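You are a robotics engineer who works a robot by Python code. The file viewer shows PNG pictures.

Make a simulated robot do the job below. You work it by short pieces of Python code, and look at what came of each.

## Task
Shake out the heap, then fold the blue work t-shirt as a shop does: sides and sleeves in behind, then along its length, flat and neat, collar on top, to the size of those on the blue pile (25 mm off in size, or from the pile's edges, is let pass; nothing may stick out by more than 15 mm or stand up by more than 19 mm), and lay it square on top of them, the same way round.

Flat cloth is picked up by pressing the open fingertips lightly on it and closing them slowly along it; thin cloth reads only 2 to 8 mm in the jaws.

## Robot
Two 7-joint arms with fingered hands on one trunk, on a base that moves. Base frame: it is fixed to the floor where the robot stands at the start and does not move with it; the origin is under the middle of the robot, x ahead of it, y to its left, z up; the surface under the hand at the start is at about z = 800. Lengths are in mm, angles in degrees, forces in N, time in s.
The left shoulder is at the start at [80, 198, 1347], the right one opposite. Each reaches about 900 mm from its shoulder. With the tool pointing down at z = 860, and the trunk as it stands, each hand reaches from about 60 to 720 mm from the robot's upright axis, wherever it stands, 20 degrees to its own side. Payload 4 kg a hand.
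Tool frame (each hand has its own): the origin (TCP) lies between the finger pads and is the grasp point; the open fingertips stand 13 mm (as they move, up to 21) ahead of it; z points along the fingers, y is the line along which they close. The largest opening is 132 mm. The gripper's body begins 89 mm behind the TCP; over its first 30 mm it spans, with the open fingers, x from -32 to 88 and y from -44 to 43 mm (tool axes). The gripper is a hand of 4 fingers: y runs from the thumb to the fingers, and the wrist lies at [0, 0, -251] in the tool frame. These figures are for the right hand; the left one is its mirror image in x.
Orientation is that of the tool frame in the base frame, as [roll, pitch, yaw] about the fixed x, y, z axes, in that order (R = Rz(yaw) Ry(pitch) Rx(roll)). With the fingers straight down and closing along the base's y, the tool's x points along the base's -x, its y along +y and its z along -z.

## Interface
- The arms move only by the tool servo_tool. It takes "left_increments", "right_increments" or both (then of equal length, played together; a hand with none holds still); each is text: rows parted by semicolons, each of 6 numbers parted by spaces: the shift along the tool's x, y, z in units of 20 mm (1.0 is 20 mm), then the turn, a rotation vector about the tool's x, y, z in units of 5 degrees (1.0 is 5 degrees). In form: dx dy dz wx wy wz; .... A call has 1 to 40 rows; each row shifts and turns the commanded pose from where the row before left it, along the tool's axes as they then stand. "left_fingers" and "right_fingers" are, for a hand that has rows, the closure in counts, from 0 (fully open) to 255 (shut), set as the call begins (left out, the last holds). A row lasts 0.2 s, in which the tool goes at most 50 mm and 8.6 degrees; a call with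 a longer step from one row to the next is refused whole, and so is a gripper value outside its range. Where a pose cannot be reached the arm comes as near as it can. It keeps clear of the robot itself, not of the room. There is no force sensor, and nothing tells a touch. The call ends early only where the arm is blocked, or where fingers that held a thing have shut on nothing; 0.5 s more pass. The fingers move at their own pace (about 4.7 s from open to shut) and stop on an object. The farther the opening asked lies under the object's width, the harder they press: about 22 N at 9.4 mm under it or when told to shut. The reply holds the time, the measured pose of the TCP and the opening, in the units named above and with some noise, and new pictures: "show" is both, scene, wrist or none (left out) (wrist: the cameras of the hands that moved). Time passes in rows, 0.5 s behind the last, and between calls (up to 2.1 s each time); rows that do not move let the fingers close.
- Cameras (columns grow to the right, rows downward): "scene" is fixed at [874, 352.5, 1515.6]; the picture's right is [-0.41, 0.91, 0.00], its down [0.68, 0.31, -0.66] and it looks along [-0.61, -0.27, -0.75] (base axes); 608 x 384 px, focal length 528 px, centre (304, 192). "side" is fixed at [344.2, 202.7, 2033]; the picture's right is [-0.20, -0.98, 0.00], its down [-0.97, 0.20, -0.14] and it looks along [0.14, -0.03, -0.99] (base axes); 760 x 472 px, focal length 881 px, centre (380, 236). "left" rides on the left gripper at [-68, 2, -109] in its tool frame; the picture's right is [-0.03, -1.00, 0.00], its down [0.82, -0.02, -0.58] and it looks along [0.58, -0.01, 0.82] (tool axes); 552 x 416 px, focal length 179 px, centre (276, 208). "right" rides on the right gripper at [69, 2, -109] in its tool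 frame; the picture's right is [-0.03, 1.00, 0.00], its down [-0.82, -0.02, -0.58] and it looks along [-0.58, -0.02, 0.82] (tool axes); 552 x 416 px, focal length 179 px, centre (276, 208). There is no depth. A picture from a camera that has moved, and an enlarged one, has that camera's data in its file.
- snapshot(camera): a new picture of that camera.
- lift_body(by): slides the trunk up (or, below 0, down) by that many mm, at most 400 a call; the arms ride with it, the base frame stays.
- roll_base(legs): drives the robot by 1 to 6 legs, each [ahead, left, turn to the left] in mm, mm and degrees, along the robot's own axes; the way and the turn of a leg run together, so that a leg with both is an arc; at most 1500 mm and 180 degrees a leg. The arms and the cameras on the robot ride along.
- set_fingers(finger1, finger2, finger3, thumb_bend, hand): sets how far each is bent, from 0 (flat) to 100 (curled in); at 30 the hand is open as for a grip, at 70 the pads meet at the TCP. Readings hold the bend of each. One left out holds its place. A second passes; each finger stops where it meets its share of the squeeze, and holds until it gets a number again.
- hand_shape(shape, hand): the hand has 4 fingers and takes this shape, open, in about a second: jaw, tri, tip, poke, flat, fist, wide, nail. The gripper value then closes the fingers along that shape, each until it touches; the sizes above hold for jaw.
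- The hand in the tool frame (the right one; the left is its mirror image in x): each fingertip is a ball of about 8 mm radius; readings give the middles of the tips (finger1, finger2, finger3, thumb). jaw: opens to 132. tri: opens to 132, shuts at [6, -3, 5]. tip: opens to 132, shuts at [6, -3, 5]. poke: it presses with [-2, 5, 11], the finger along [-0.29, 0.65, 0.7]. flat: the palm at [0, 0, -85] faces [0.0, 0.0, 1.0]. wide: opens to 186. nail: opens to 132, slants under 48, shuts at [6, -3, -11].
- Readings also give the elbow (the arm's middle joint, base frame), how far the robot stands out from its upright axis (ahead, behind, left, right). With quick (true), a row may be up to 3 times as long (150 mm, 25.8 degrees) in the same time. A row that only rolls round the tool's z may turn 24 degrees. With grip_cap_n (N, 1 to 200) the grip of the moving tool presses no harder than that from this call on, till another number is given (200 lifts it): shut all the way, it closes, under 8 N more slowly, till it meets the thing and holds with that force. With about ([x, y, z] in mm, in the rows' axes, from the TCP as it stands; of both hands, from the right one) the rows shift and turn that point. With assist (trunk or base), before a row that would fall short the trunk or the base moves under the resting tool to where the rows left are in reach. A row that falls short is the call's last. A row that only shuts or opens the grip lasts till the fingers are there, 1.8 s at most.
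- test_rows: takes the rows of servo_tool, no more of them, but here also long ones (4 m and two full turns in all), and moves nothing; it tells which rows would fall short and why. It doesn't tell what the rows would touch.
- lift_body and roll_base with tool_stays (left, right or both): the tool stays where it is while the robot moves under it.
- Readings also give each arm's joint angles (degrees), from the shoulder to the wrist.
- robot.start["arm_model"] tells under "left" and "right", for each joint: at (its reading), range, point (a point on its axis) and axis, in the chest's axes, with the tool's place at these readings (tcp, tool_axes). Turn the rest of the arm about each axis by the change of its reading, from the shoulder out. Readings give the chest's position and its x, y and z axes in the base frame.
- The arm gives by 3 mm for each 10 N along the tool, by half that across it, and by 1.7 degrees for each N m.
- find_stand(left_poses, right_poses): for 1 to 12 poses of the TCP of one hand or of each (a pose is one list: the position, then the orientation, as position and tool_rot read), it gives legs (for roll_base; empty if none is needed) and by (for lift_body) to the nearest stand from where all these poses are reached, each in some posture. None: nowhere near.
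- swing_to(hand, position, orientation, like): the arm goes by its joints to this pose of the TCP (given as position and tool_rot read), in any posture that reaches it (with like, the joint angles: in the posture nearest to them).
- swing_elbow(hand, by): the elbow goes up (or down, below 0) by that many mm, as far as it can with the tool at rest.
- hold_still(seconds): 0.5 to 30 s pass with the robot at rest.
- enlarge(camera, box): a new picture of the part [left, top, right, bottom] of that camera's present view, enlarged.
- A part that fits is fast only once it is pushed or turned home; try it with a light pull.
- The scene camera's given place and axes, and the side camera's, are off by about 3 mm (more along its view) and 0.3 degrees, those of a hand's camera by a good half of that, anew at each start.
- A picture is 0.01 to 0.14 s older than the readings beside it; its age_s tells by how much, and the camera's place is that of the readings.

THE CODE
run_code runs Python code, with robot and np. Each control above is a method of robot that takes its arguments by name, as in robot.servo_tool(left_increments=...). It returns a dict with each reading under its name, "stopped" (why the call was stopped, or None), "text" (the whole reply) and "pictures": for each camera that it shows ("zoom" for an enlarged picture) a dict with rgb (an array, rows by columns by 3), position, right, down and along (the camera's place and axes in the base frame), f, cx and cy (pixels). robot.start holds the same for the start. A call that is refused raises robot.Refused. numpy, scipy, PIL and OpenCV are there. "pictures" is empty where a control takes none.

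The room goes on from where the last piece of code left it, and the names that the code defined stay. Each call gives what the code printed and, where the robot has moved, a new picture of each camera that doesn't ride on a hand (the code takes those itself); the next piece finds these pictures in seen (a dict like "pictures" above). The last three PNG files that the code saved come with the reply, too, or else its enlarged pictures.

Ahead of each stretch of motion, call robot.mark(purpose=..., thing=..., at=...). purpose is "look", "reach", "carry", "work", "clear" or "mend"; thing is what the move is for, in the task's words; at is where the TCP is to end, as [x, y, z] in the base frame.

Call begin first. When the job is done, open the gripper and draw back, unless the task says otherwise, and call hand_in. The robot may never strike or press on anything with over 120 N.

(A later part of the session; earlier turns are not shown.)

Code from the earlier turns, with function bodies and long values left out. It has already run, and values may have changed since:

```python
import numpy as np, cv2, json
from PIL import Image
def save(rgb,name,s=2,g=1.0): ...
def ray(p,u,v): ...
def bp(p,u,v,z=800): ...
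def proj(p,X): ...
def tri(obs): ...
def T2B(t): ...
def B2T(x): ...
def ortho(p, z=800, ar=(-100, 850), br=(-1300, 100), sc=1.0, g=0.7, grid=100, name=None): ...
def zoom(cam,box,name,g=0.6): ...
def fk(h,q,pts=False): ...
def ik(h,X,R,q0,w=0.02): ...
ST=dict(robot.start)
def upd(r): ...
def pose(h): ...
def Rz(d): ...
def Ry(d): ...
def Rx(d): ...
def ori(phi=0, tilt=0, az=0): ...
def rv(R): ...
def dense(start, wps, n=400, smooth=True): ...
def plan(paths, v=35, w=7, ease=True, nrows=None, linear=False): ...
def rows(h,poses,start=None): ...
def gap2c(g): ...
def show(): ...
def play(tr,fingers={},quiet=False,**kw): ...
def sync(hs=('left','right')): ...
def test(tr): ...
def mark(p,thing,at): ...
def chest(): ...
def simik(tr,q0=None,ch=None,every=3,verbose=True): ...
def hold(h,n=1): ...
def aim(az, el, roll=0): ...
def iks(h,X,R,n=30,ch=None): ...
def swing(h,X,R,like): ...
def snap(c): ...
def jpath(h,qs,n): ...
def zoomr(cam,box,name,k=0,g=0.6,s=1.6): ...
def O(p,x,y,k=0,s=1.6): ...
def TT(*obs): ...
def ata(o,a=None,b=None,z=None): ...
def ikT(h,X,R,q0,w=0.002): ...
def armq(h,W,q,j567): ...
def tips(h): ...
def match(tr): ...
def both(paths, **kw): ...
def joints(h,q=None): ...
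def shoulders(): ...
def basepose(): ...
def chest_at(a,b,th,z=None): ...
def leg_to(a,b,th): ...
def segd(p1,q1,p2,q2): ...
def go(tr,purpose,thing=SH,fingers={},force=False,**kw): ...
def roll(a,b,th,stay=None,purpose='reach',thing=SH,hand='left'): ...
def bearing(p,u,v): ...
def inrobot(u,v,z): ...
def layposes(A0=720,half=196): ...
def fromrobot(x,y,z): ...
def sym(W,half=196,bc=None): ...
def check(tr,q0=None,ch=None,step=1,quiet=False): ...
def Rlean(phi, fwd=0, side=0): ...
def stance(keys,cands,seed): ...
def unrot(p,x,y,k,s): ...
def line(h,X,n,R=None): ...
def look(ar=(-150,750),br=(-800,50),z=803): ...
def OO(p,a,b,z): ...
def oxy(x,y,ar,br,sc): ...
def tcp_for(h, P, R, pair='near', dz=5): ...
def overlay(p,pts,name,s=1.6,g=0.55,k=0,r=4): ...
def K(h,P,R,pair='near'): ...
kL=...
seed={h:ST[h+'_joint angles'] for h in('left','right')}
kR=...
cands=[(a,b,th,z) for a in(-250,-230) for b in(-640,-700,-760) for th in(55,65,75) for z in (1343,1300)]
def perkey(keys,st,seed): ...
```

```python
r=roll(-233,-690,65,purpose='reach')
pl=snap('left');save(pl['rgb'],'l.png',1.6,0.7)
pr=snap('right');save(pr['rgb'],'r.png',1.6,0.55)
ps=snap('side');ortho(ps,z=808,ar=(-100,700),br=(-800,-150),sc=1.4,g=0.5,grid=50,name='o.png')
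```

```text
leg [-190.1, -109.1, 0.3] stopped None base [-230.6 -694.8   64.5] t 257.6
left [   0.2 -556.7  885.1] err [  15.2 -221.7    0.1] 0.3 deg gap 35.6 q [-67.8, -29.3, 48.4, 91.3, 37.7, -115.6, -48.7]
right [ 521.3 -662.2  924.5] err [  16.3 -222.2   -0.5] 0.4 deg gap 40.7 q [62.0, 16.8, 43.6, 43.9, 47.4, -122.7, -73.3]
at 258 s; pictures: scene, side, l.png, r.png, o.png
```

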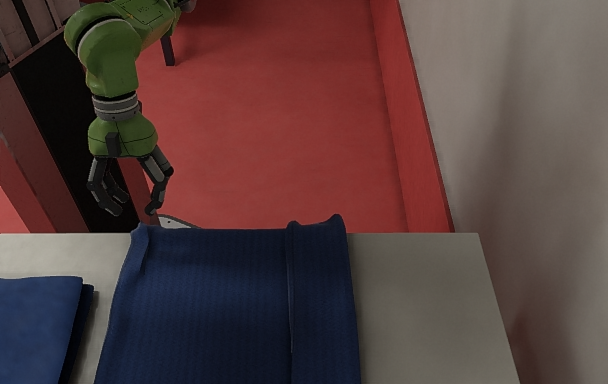

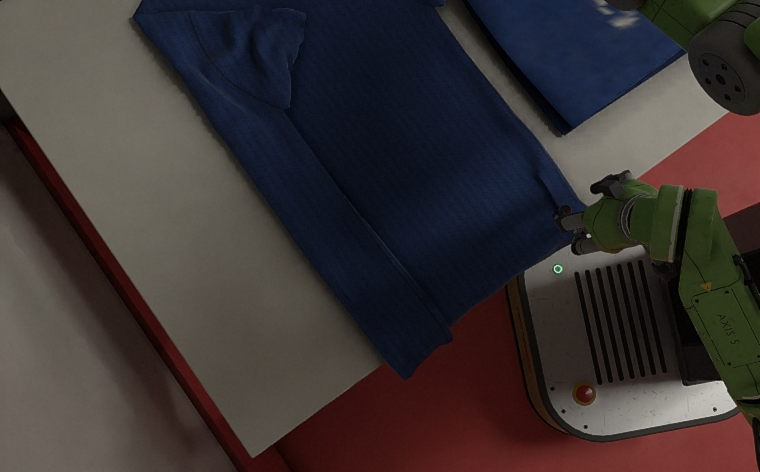

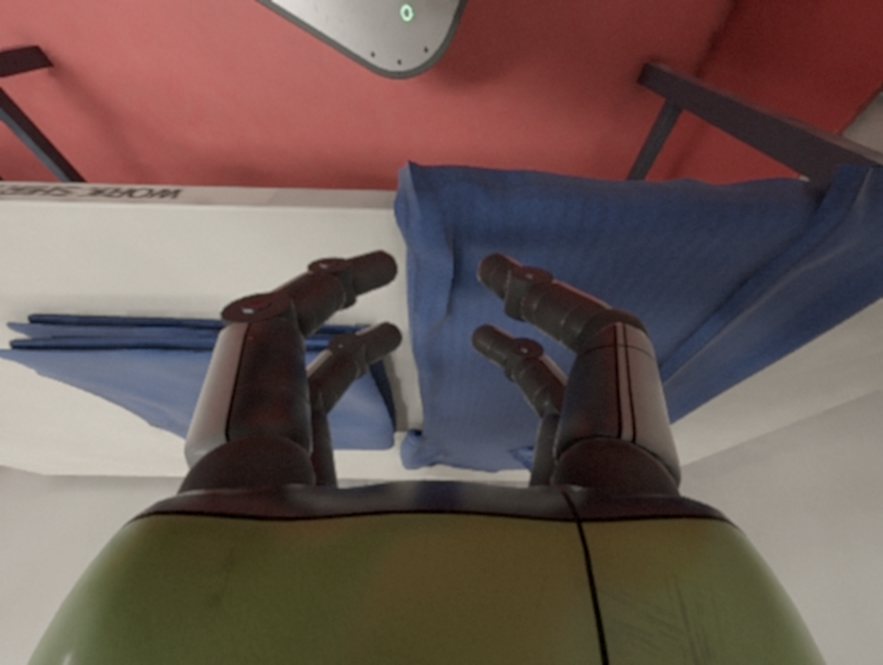

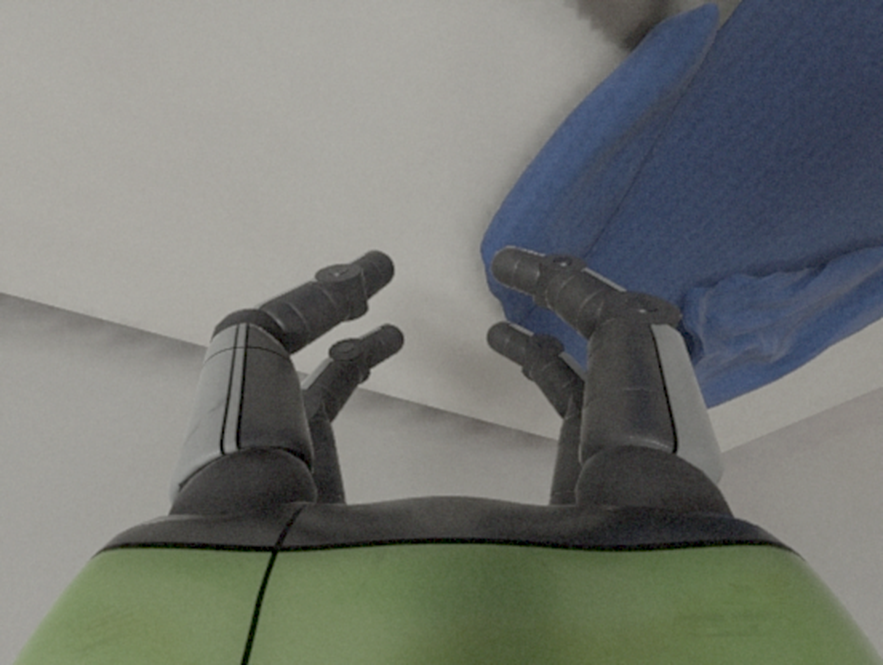

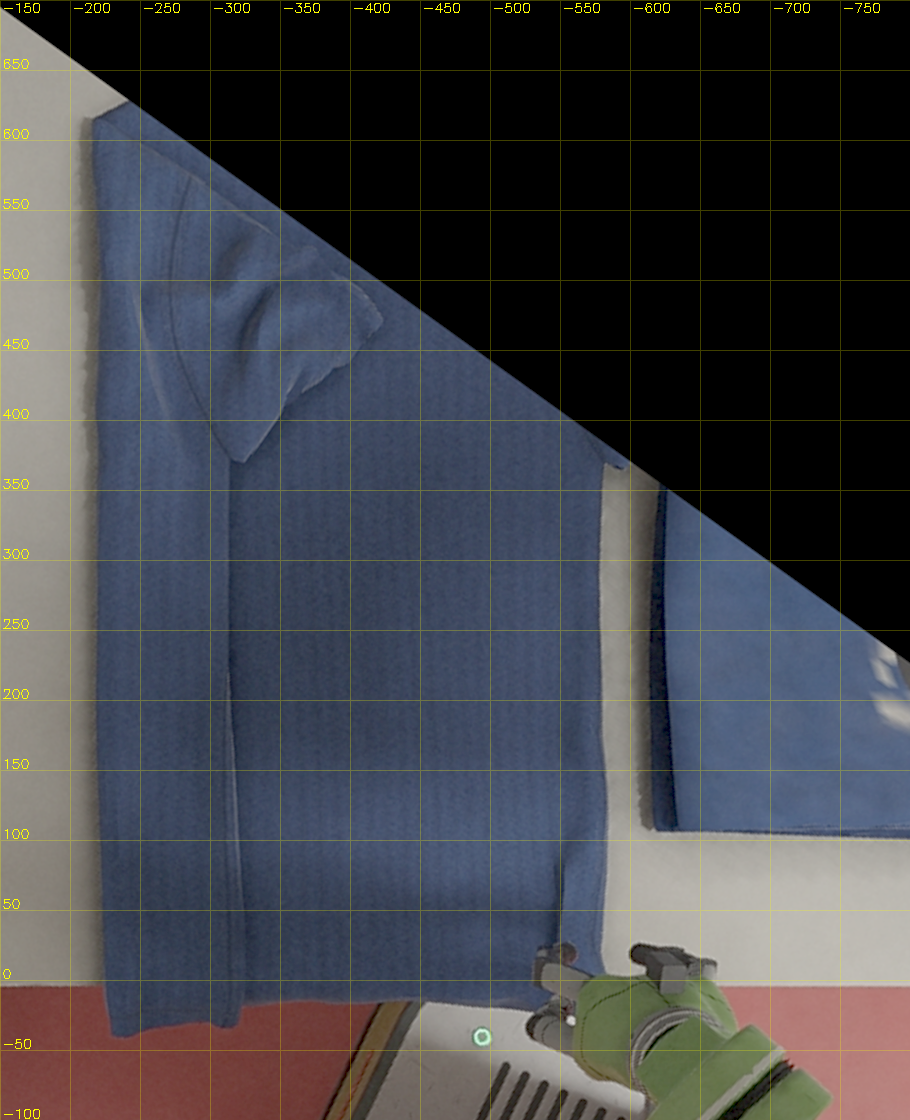

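```python
pzl=zoomr('left',[210,80,330,200],'l0.png',k=2,g=0.6,s=1.8)
pzs=robot.enlarge(camera='scene',box=[100,195,190,285])['pictures']['zoom']
i1=ortho(pzl,z=808,ar=(-60,90),br=(-620,-500),sc=4.0,g=0.6,grid=20)
i2=ortho(pzs,z=808,ar=(-60,90),br=(-620,-500),sc=4.0,g=0.5,grid=20)
Image.fromarray(np.hstack([i1,i2])).save('l.png')
pzr=robot.enlarge(camera='right',box=[270,0,490,240])['pictures']['zoom']
ortho(pzr,z=818,ar=(330,640),br=(-700,-450),sc=3.0,g=0.55,grid=50,name='r.png')
pzl2=zoomr('left',[235,255,295,305],'l2.png',k=2,g=0.6,s=1.4)
print(B2T(pzr['position']),B2T(pzl['position']))
```

```text
[ 452.2 -704.1 1024.8] [ -95.9 -558.6  972. ]
at 258 s; pictures: l.png, r.png, l2.png
```

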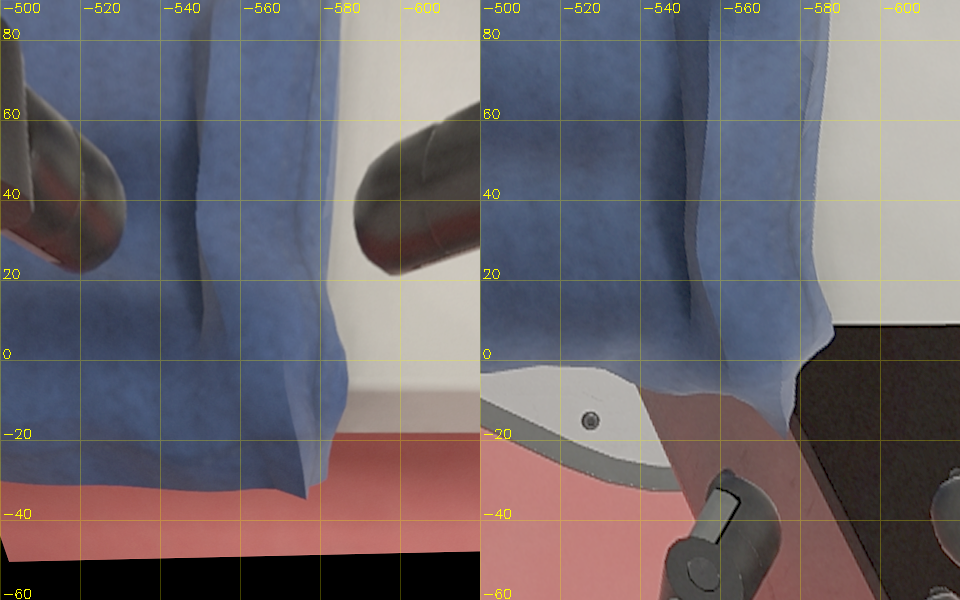

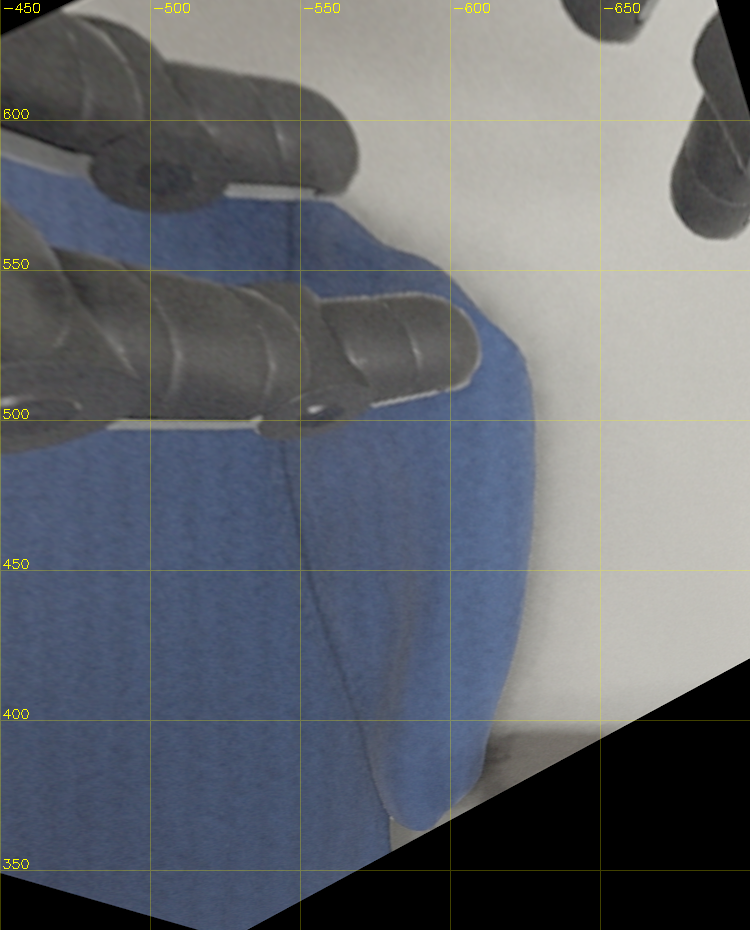

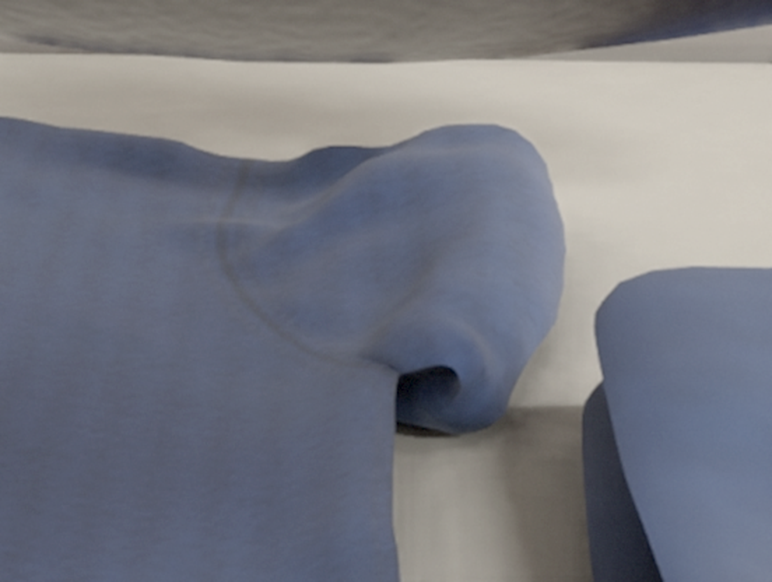

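```python
RLg=Rlean(180,30,15);RRg=Rlean(0,6,10)
XLg=tcp_for('left',(-15,-572,806),RLg);XRg=tcp_for('right',(495,-613,818),RRg,0);print(XLg,XRg)
t=both({'left':[(XLg+[-6,-8,32],RLg),(XLg,RLg)],'right':[(XRg+[0,-8,40],RRg),(XRg,RRg)]},v=18,w=6)
r=go(t,'reach',fingers={'right':gap2c(46)})
if r:
    pl=snap('left');save(pl['rgb'],'l.png',1.6,0.7)
    pr=snap('right');save(pr['rgb'],'r.png',1.6,0.55)
    print(tips('left'),tips('right'))
    zoomr('scene',[90,170,200,280],'s.png',k=0,g=0.5,s=1.4)
```

```text
[  -1.9 -575.5  818.9] [ 494.5 -613.9  822.9]
left end q [-85. -31.  33.  93.   1. -85. -47.] {'err': 0, 'j2': -33, 'marg': 21, 'wb': -508, 'zmin': 1124, 'body': 175}
right end q [  58.   11.   37.   43.   41. -102.  -52.] {'err': 0, 'j2': 9, 'marg': 42, 'wb': -614, 'zmin': 1069, 'body': 273}
arms apart 179 OK
t 260.1 rows 10
left [  -1.8 -574.1  818.6] err [ 0.1  1.3 -0.3] 0.2 deg gap 35.6 q [-85.3, -30.8, 33.3, 92.7, 0.5, -85.1, -45.6]
right [ 494.  -612.7  822.8] err [-0.5  1.2 -0.1] 0.2 deg gap 46.4 q [58.6, 11.2, 37.5, 42.7, 40.7, -101.6, -52.4]
[[ -14.5 -594.3  799.5]
 [  16.1 -599.7  816.9]
 [  16.7 -551.1  828.8]
 [ -16.  -546.8  812.2]] [[ 476.8 -581.2  821.2]
 [ 512.4 -582.   825. ]
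 [ 511.4 -642.9  814.9]
 [ 476.  -641.5  810.2]]
at 260 s; pictures: scene, side, l.png, r.png, s.png
```

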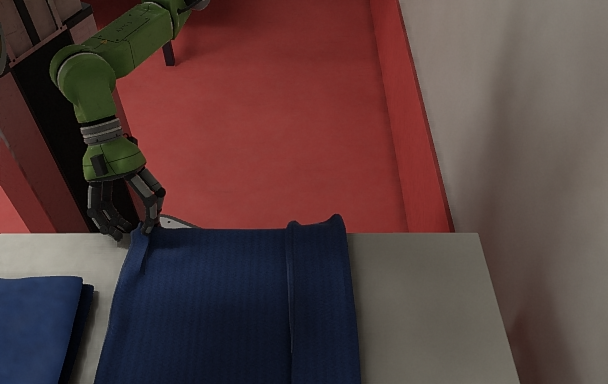

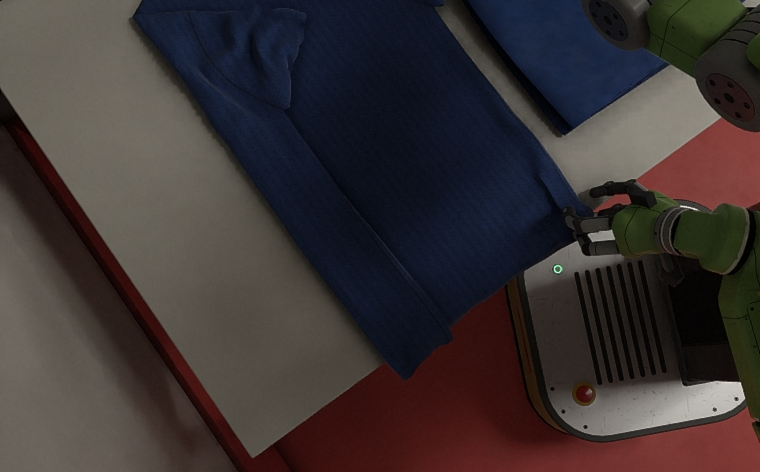

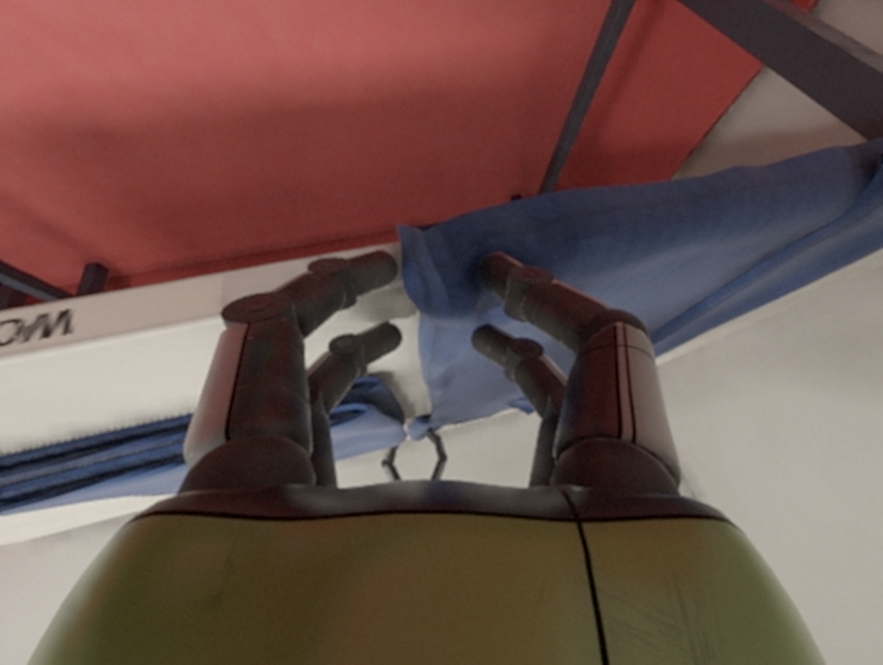

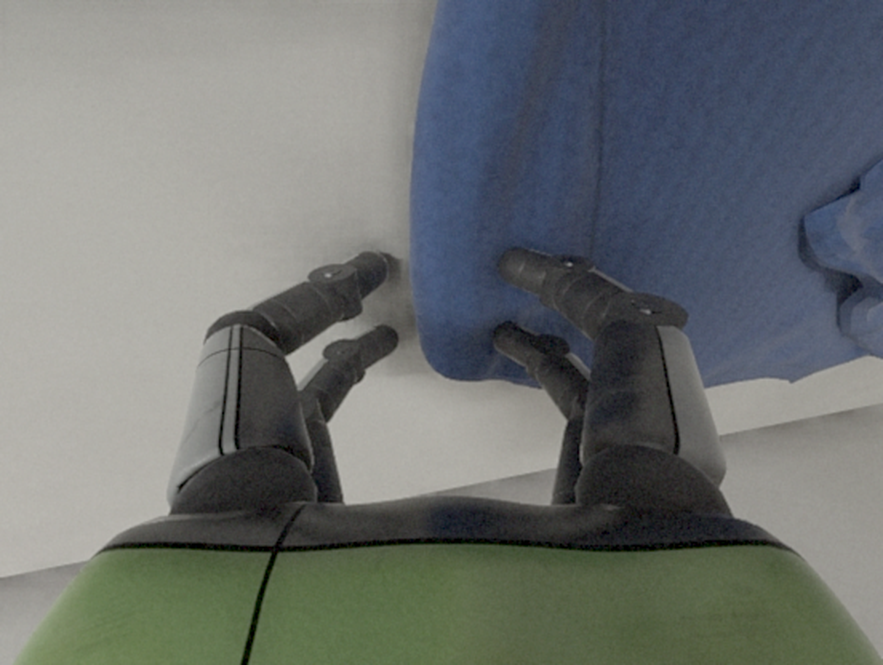

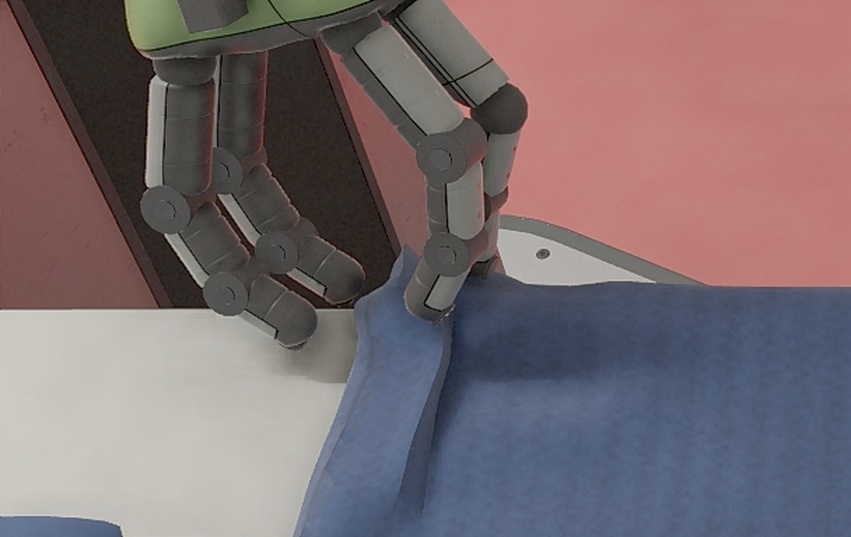

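```python
t={'left':line('left',XLg+[0,0,-3],3)+[(XLg+[0,0,-3],RLg)]*7,'right':line('right',XRg+[0,2,-1],10)}
r=go(t,'reach',fingers={'left':255,'right':255})
pzl=zoomr('left',[210,100,340,230],'l0.png',k=2,g=0.6,s=1.3)
pzr=zoomr('right',[200,100,350,250],'r0.png',k=2,g=0.6,s=1.3)
a=np.array(Image.open('l0.png'));b=np.array(Image.open('r0.png'));Image.fromarray(np.hstack([a,b])).save('g.png')
kL=[K('left',(-15,-562,842),Rlean(180,28,12)),K('left',(-15,-530,872),Rlean(180,26,8)),K('left',(-15,-494,883),Rlean(180,24,3))]
kR=[K('right',(495,-592,862),Rlean(0,8,8),0),K('right',(495,-548,897),Rlean(0,10,5),0),K('right',(495,-494,910),Rlean(0,12,2),0)]
r=go(plan({'left':kL,'right':kR},v=20,w=5),'work')
pl=snap('left');pr=snap('right')
a=np.rot90(np.clip(255*(pl['rgb']/255.)**0.7,0,255).astype(np.uint8),2);b=np.rot90(np.clip(255*(pr['rgb']/255.)**0.55,0,255).astype(np.uint8),2)
save(np.hstack([a,b]),'h.png',1.5)
ps=snap('side');ortho(ps,z=808,ar=(-100,700),br=(-800,-150),sc=1.4,g=0.5,grid=50,name='o.png')
```

```text
left end q [-85. -31.  33.  92.   1. -85. -46.] {'err': 0, 'j2': -31, 'marg': 22, 'wb': -511, 'zmin': 10000, 'body': 183}
right end q [  58.   12.   37.   42.   40. -101.  -52.] {'err': 0, 'j2': 11, 'marg': 48, 'wb': -612, 'zmin': 1068, 'body': 280}
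arms apart 223 OK
t 264.9 rows 10
left [  -2.5 -573.9  816.2] err [-0.6  1.5  0.3] 0.1 deg gap 0.0 q [-85.3, -30.8, 33.1, 92.5, 0.4, -84.8, -45.7]
right [ 494.2 -610.4  822.8] err [-0.2  1.4  0.9] 0.2 deg gap 0.0 q [58.4, 11.4, 37.4, 42.5, 40.6, -101.5, -52.2]
left end q [ -58.  -34.   45.   99.   33. -104.  -65.] {'err': 0, 'j2': -35, 'marg': 22, 'wb': -495, 'zmin': 10000, 'body': 185}
right end q [  40.   12.   47.   44.   33. -111.  -30.] {'err': 0, 'j2': 7, 'marg': 49, 'wb': -494, 'zmin': 1073, 'body': 269}
arms apart 187 OK
t 267.7 rows 11
left [  -0.5 -493.   895.2] err [0.1 1.7 0.3] 0.4 deg gap 0.0 q [-58.3, -34.2, 46.0, 98.8, 32.2, -104.1, -64.3]
right [ 494.  -492.8  915.6] err [0.1 1.4 0.7] 0.4 deg gap 0.0 q [40.8, 11.7, 47.9, 43.4, 33.3, -111.0, -30.2]
at 268 s; pictures: scene, side, g.png, h.png, o.png
```

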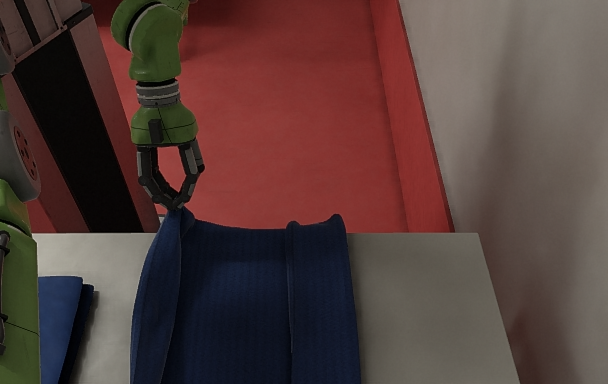

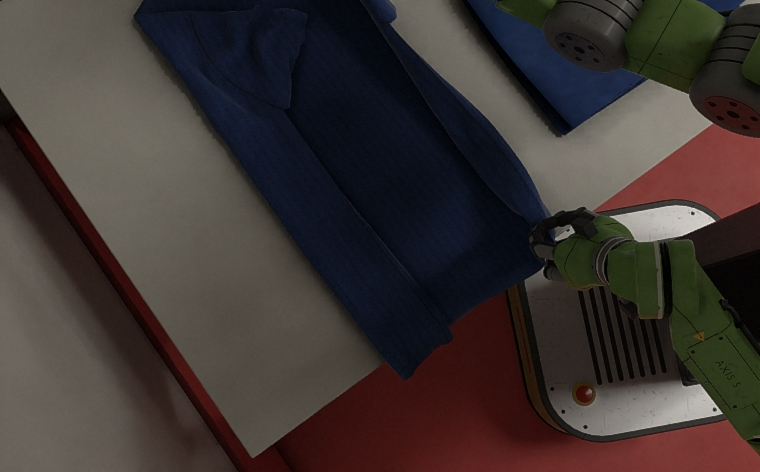

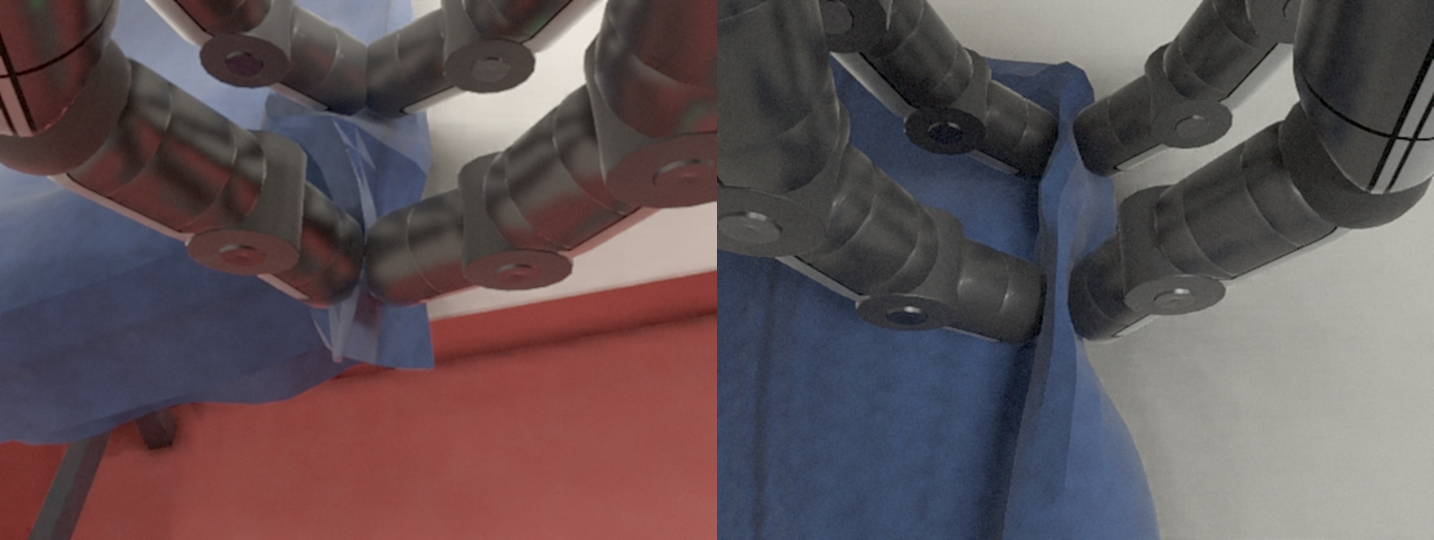

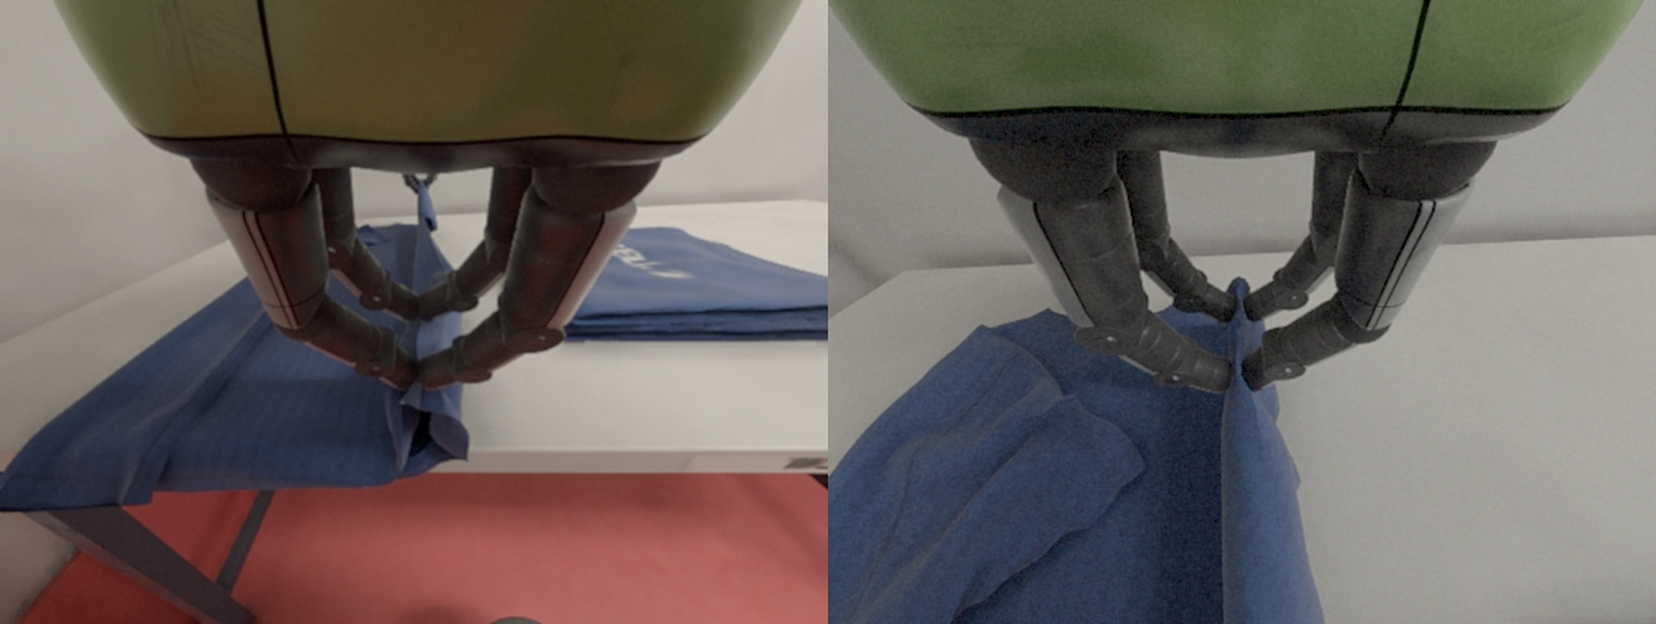

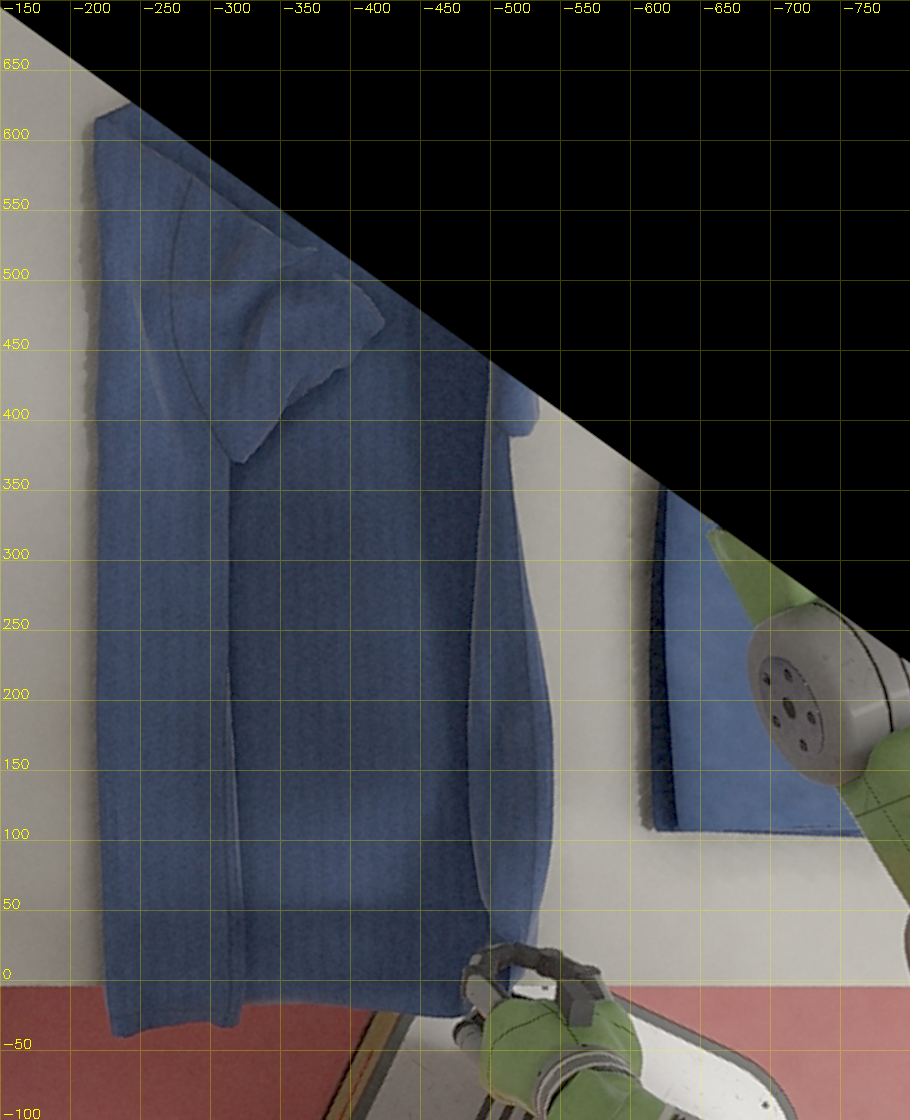

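```python
pzl=zoomr('left',[215,80,335,200],'l.png',k=2,g=0.55,s=1.6)
pzs=zoomr('scene',[110,170,250,384],'s.png',k=0,g=0.5,s=1.8)
pzl2=zoomr('left',[240,240,300,310],'l2.png',k=2,g=0.6,s=1.4)
```

```text
at 268 s; pictures: l.png, s.png, l2.png
```

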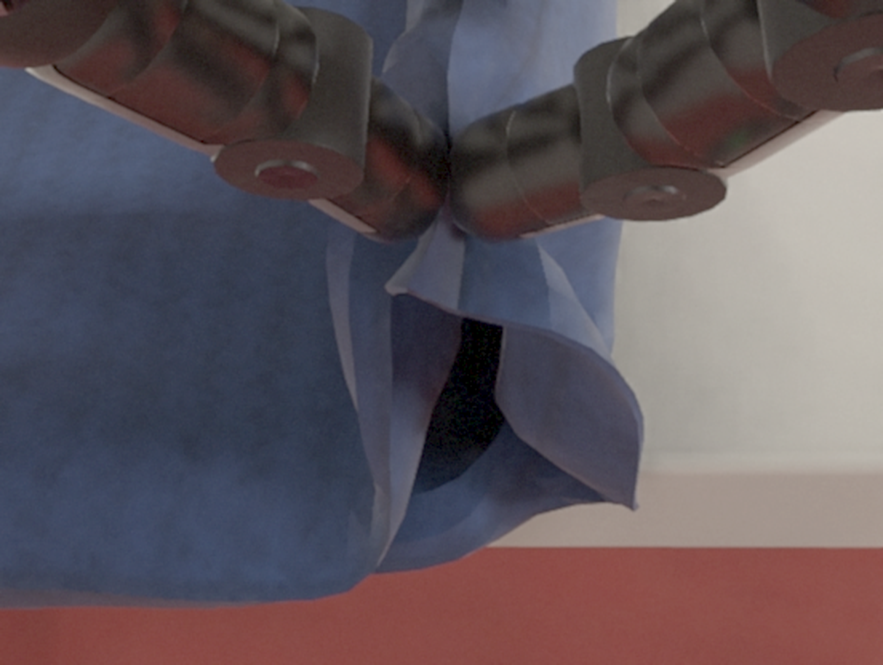

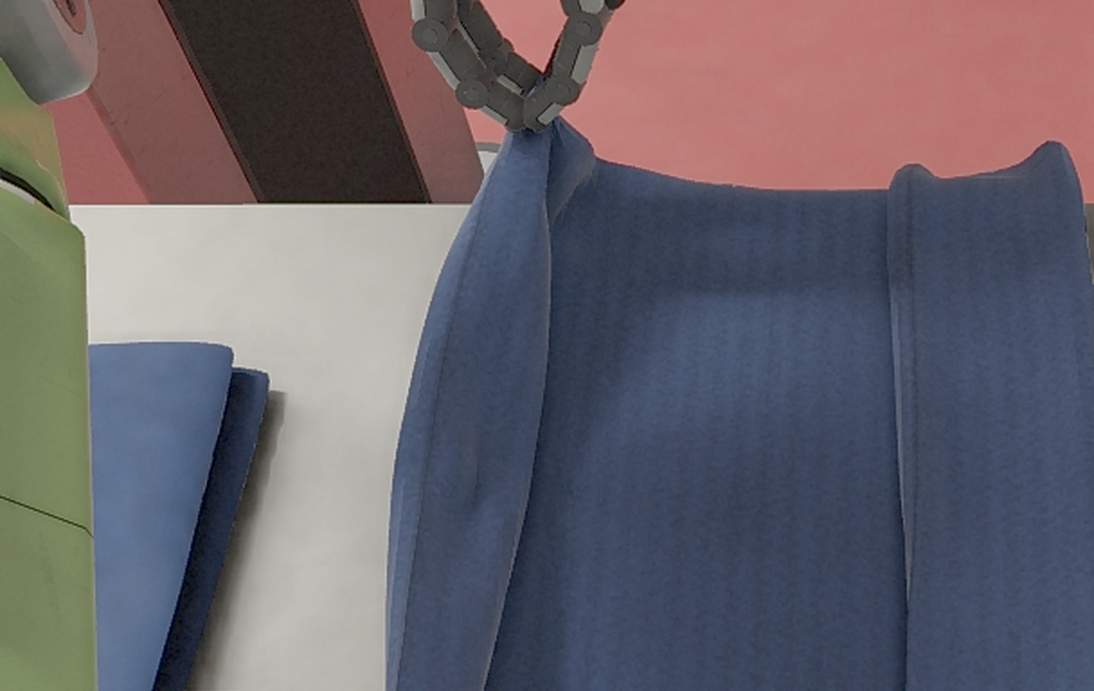

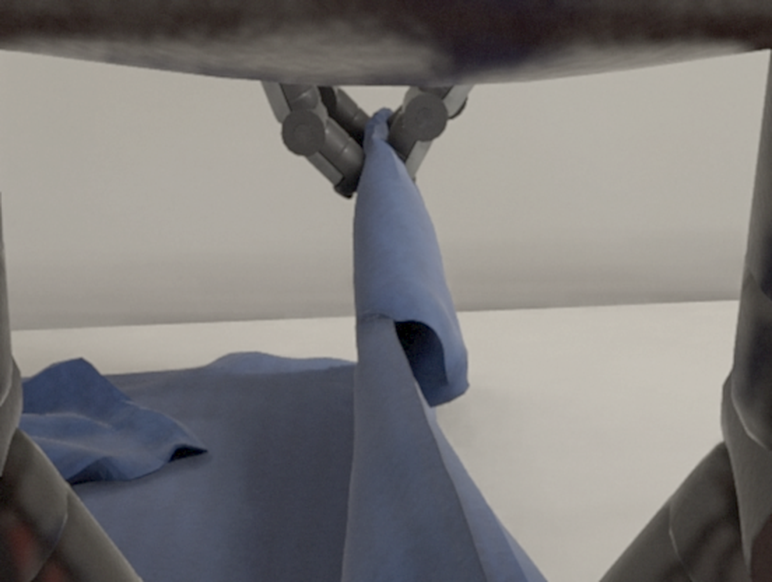

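```python
kL=[K('left',(-18,-452,876),Rlean(180,24,-3)),K('left',(-20,-418,855),Rlean(180,24,-8)),K('left',(-22,-402,830),Rlean(180,24,-12))]
kR=[K('right',(495,-448,898),Rlean(0,13,-2),0),K('right',(495,-414,870),Rlean(0,14,-6),0),K('right',(495,-400,842),Rlean(0,15,-9),0)]
r=go(plan({'left':kL,'right':kR},v=18,w=5),'work')
def hands(name='h.png',gl=0.7,gr=0.55,s=1.5):
    pl=snap('left');pr=snap('right')
    a=np.rot90(np.clip(255*(pl['rgb']/255.)**gl,0,255).astype(np.uint8),2);b=np.rot90(np.clip(255*(pr['rgb']/255.)**gr,0,255).astype(np.uint8),2)
    save(np.hstack([a,b]),name,s);return pl,pr
pl,pr=hands()
ps=snap('side');ortho(ps,z=808,ar=(-100,700),br=(-800,-150),sc=1.4,g=0.5,grid=50,name='o.png')
pzs=zoomr('scene',[110,170,280,384],'s.png',k=2,g=0.5,s=1.6)
```

```text
left end q [ -29.  -23.   41.   84.   56. -106.  -88.] {'err': 0, 'j2': -34, 'marg': 51, 'wb': -352, 'zmin': 10000, 'body': 246}
right end q [ 27.  39.  19.  25.  11. -92. -23.] {'err': 0, 'j2': 13, 'marg': 53, 'wb': -361, 'zmin': 1087, 'body': 284}
arms apart 235 OK
t 270.5 rows 9
left [  -8.4 -398.4  841.8] err [-0.8  1.1  0.2] 0.3 deg gap 0.0 q [-29.7, -23.9, 41.4, 83.6, 56.0, -105.4, -87.5]
right [ 493.8 -397.7  847.2] err [0.1 1.5 0.4] 0.2 deg gap 0.0 q [27.0, 37.9, 21.0, 24.7, 11.0, -92.3, -23.1]
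at 271 s; pictures: scene, side, h.png, o.png, s.png
```

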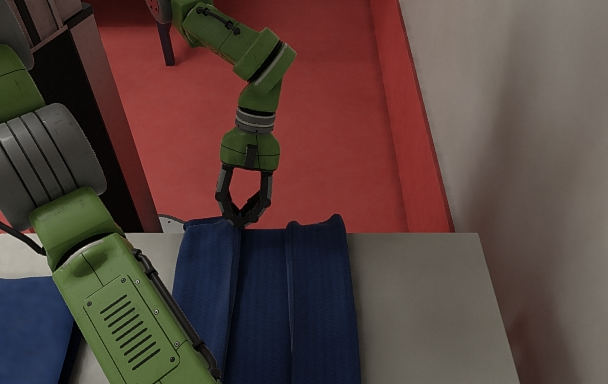

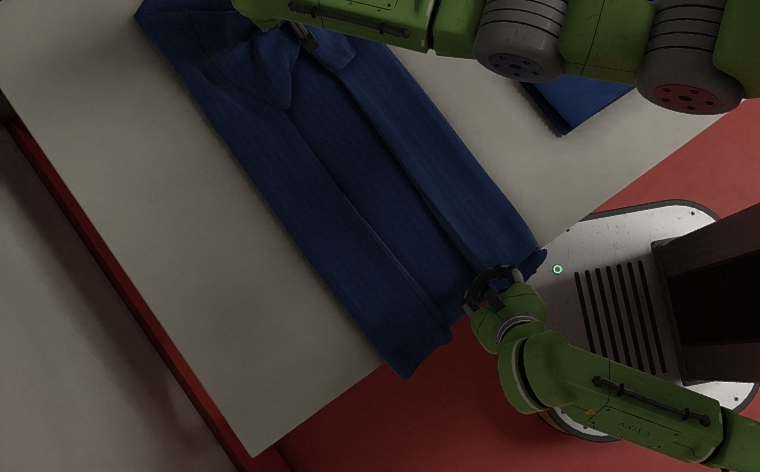

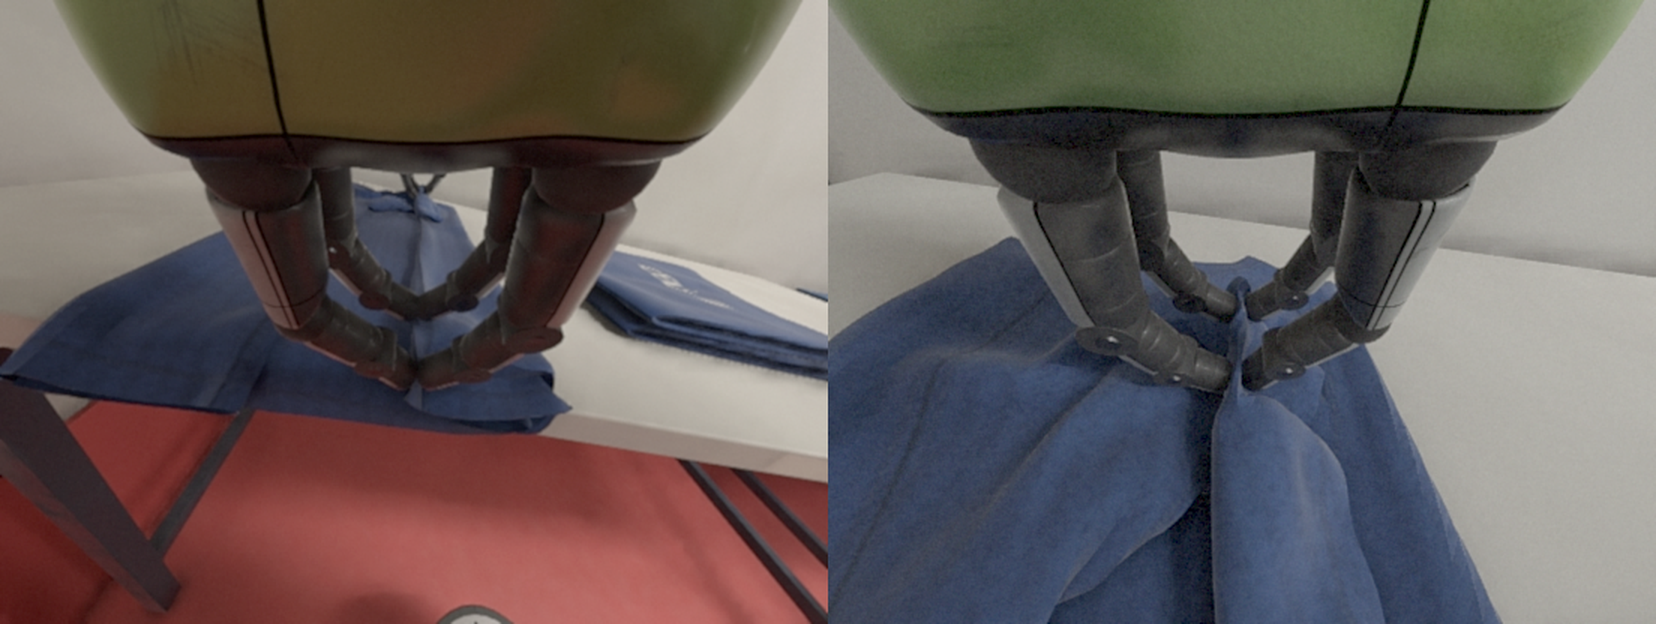

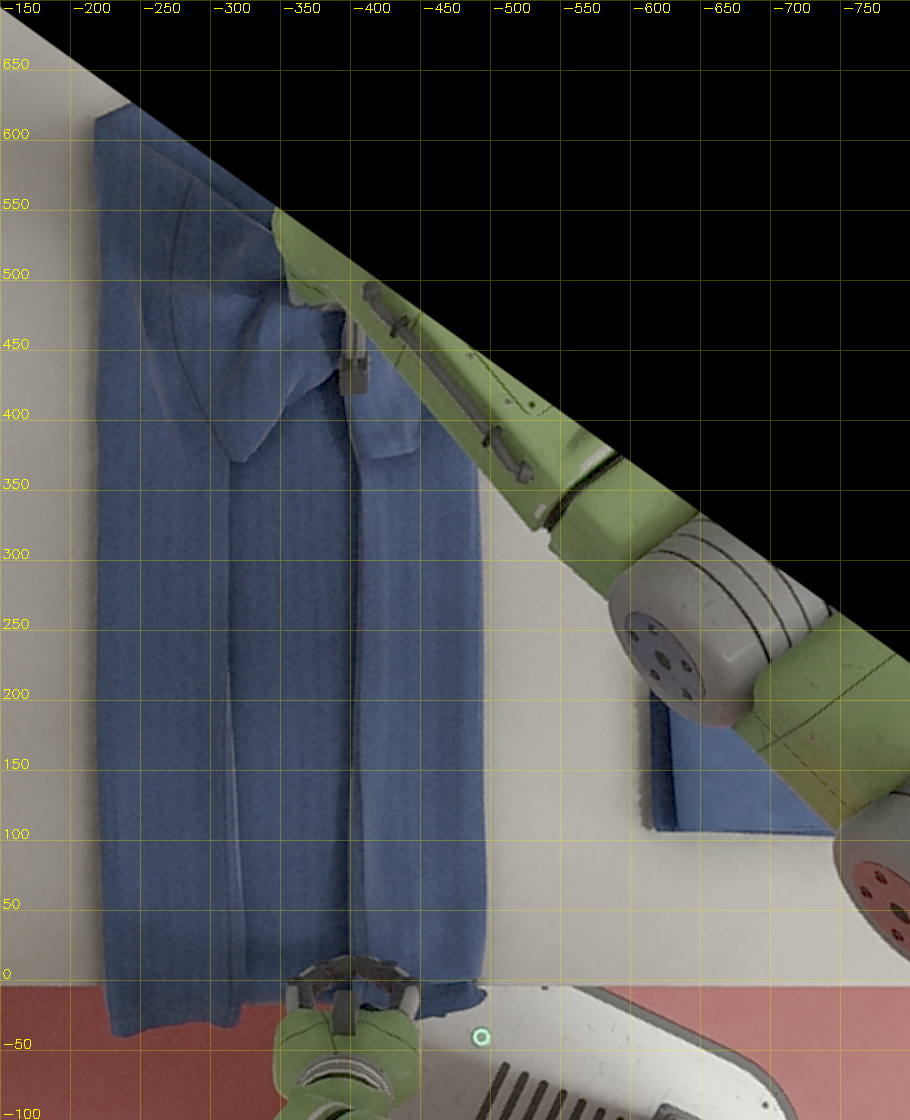

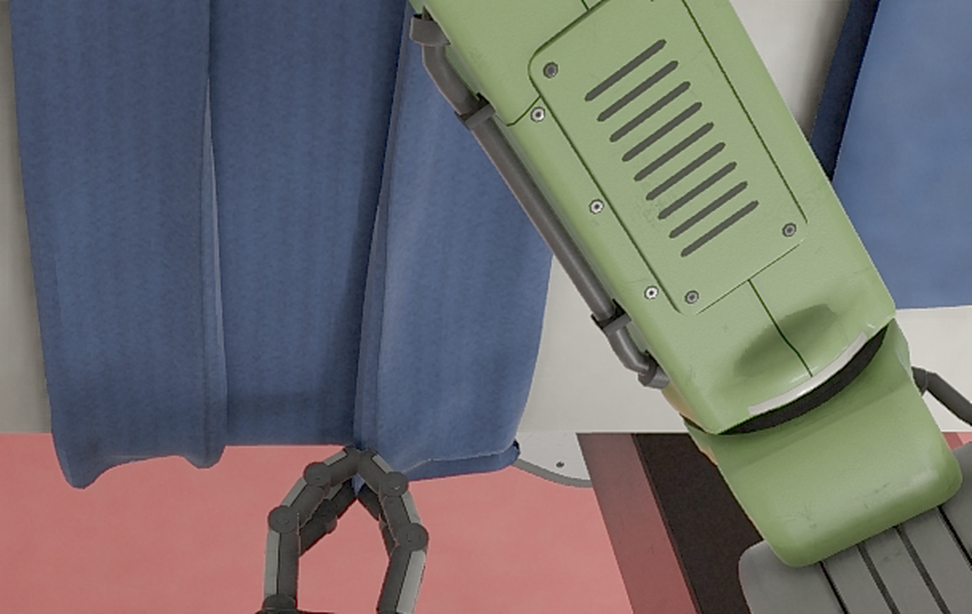

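```python
pzl=zoomr('left',[150,100,310,220],'l.png',k=2,g=0.55,s=1.6)
ortho(pr,z=812,ar=(330,700),br=(-600,-180),sc=2.4,g=0.55,grid=50,name='r.png')
pzl2=zoomr('left',[240,255,310,305],'l2.png',k=2,g=0.6,s=1.6)
```

```text
at 271 s; pictures: l.png, r.png, l2.png
```

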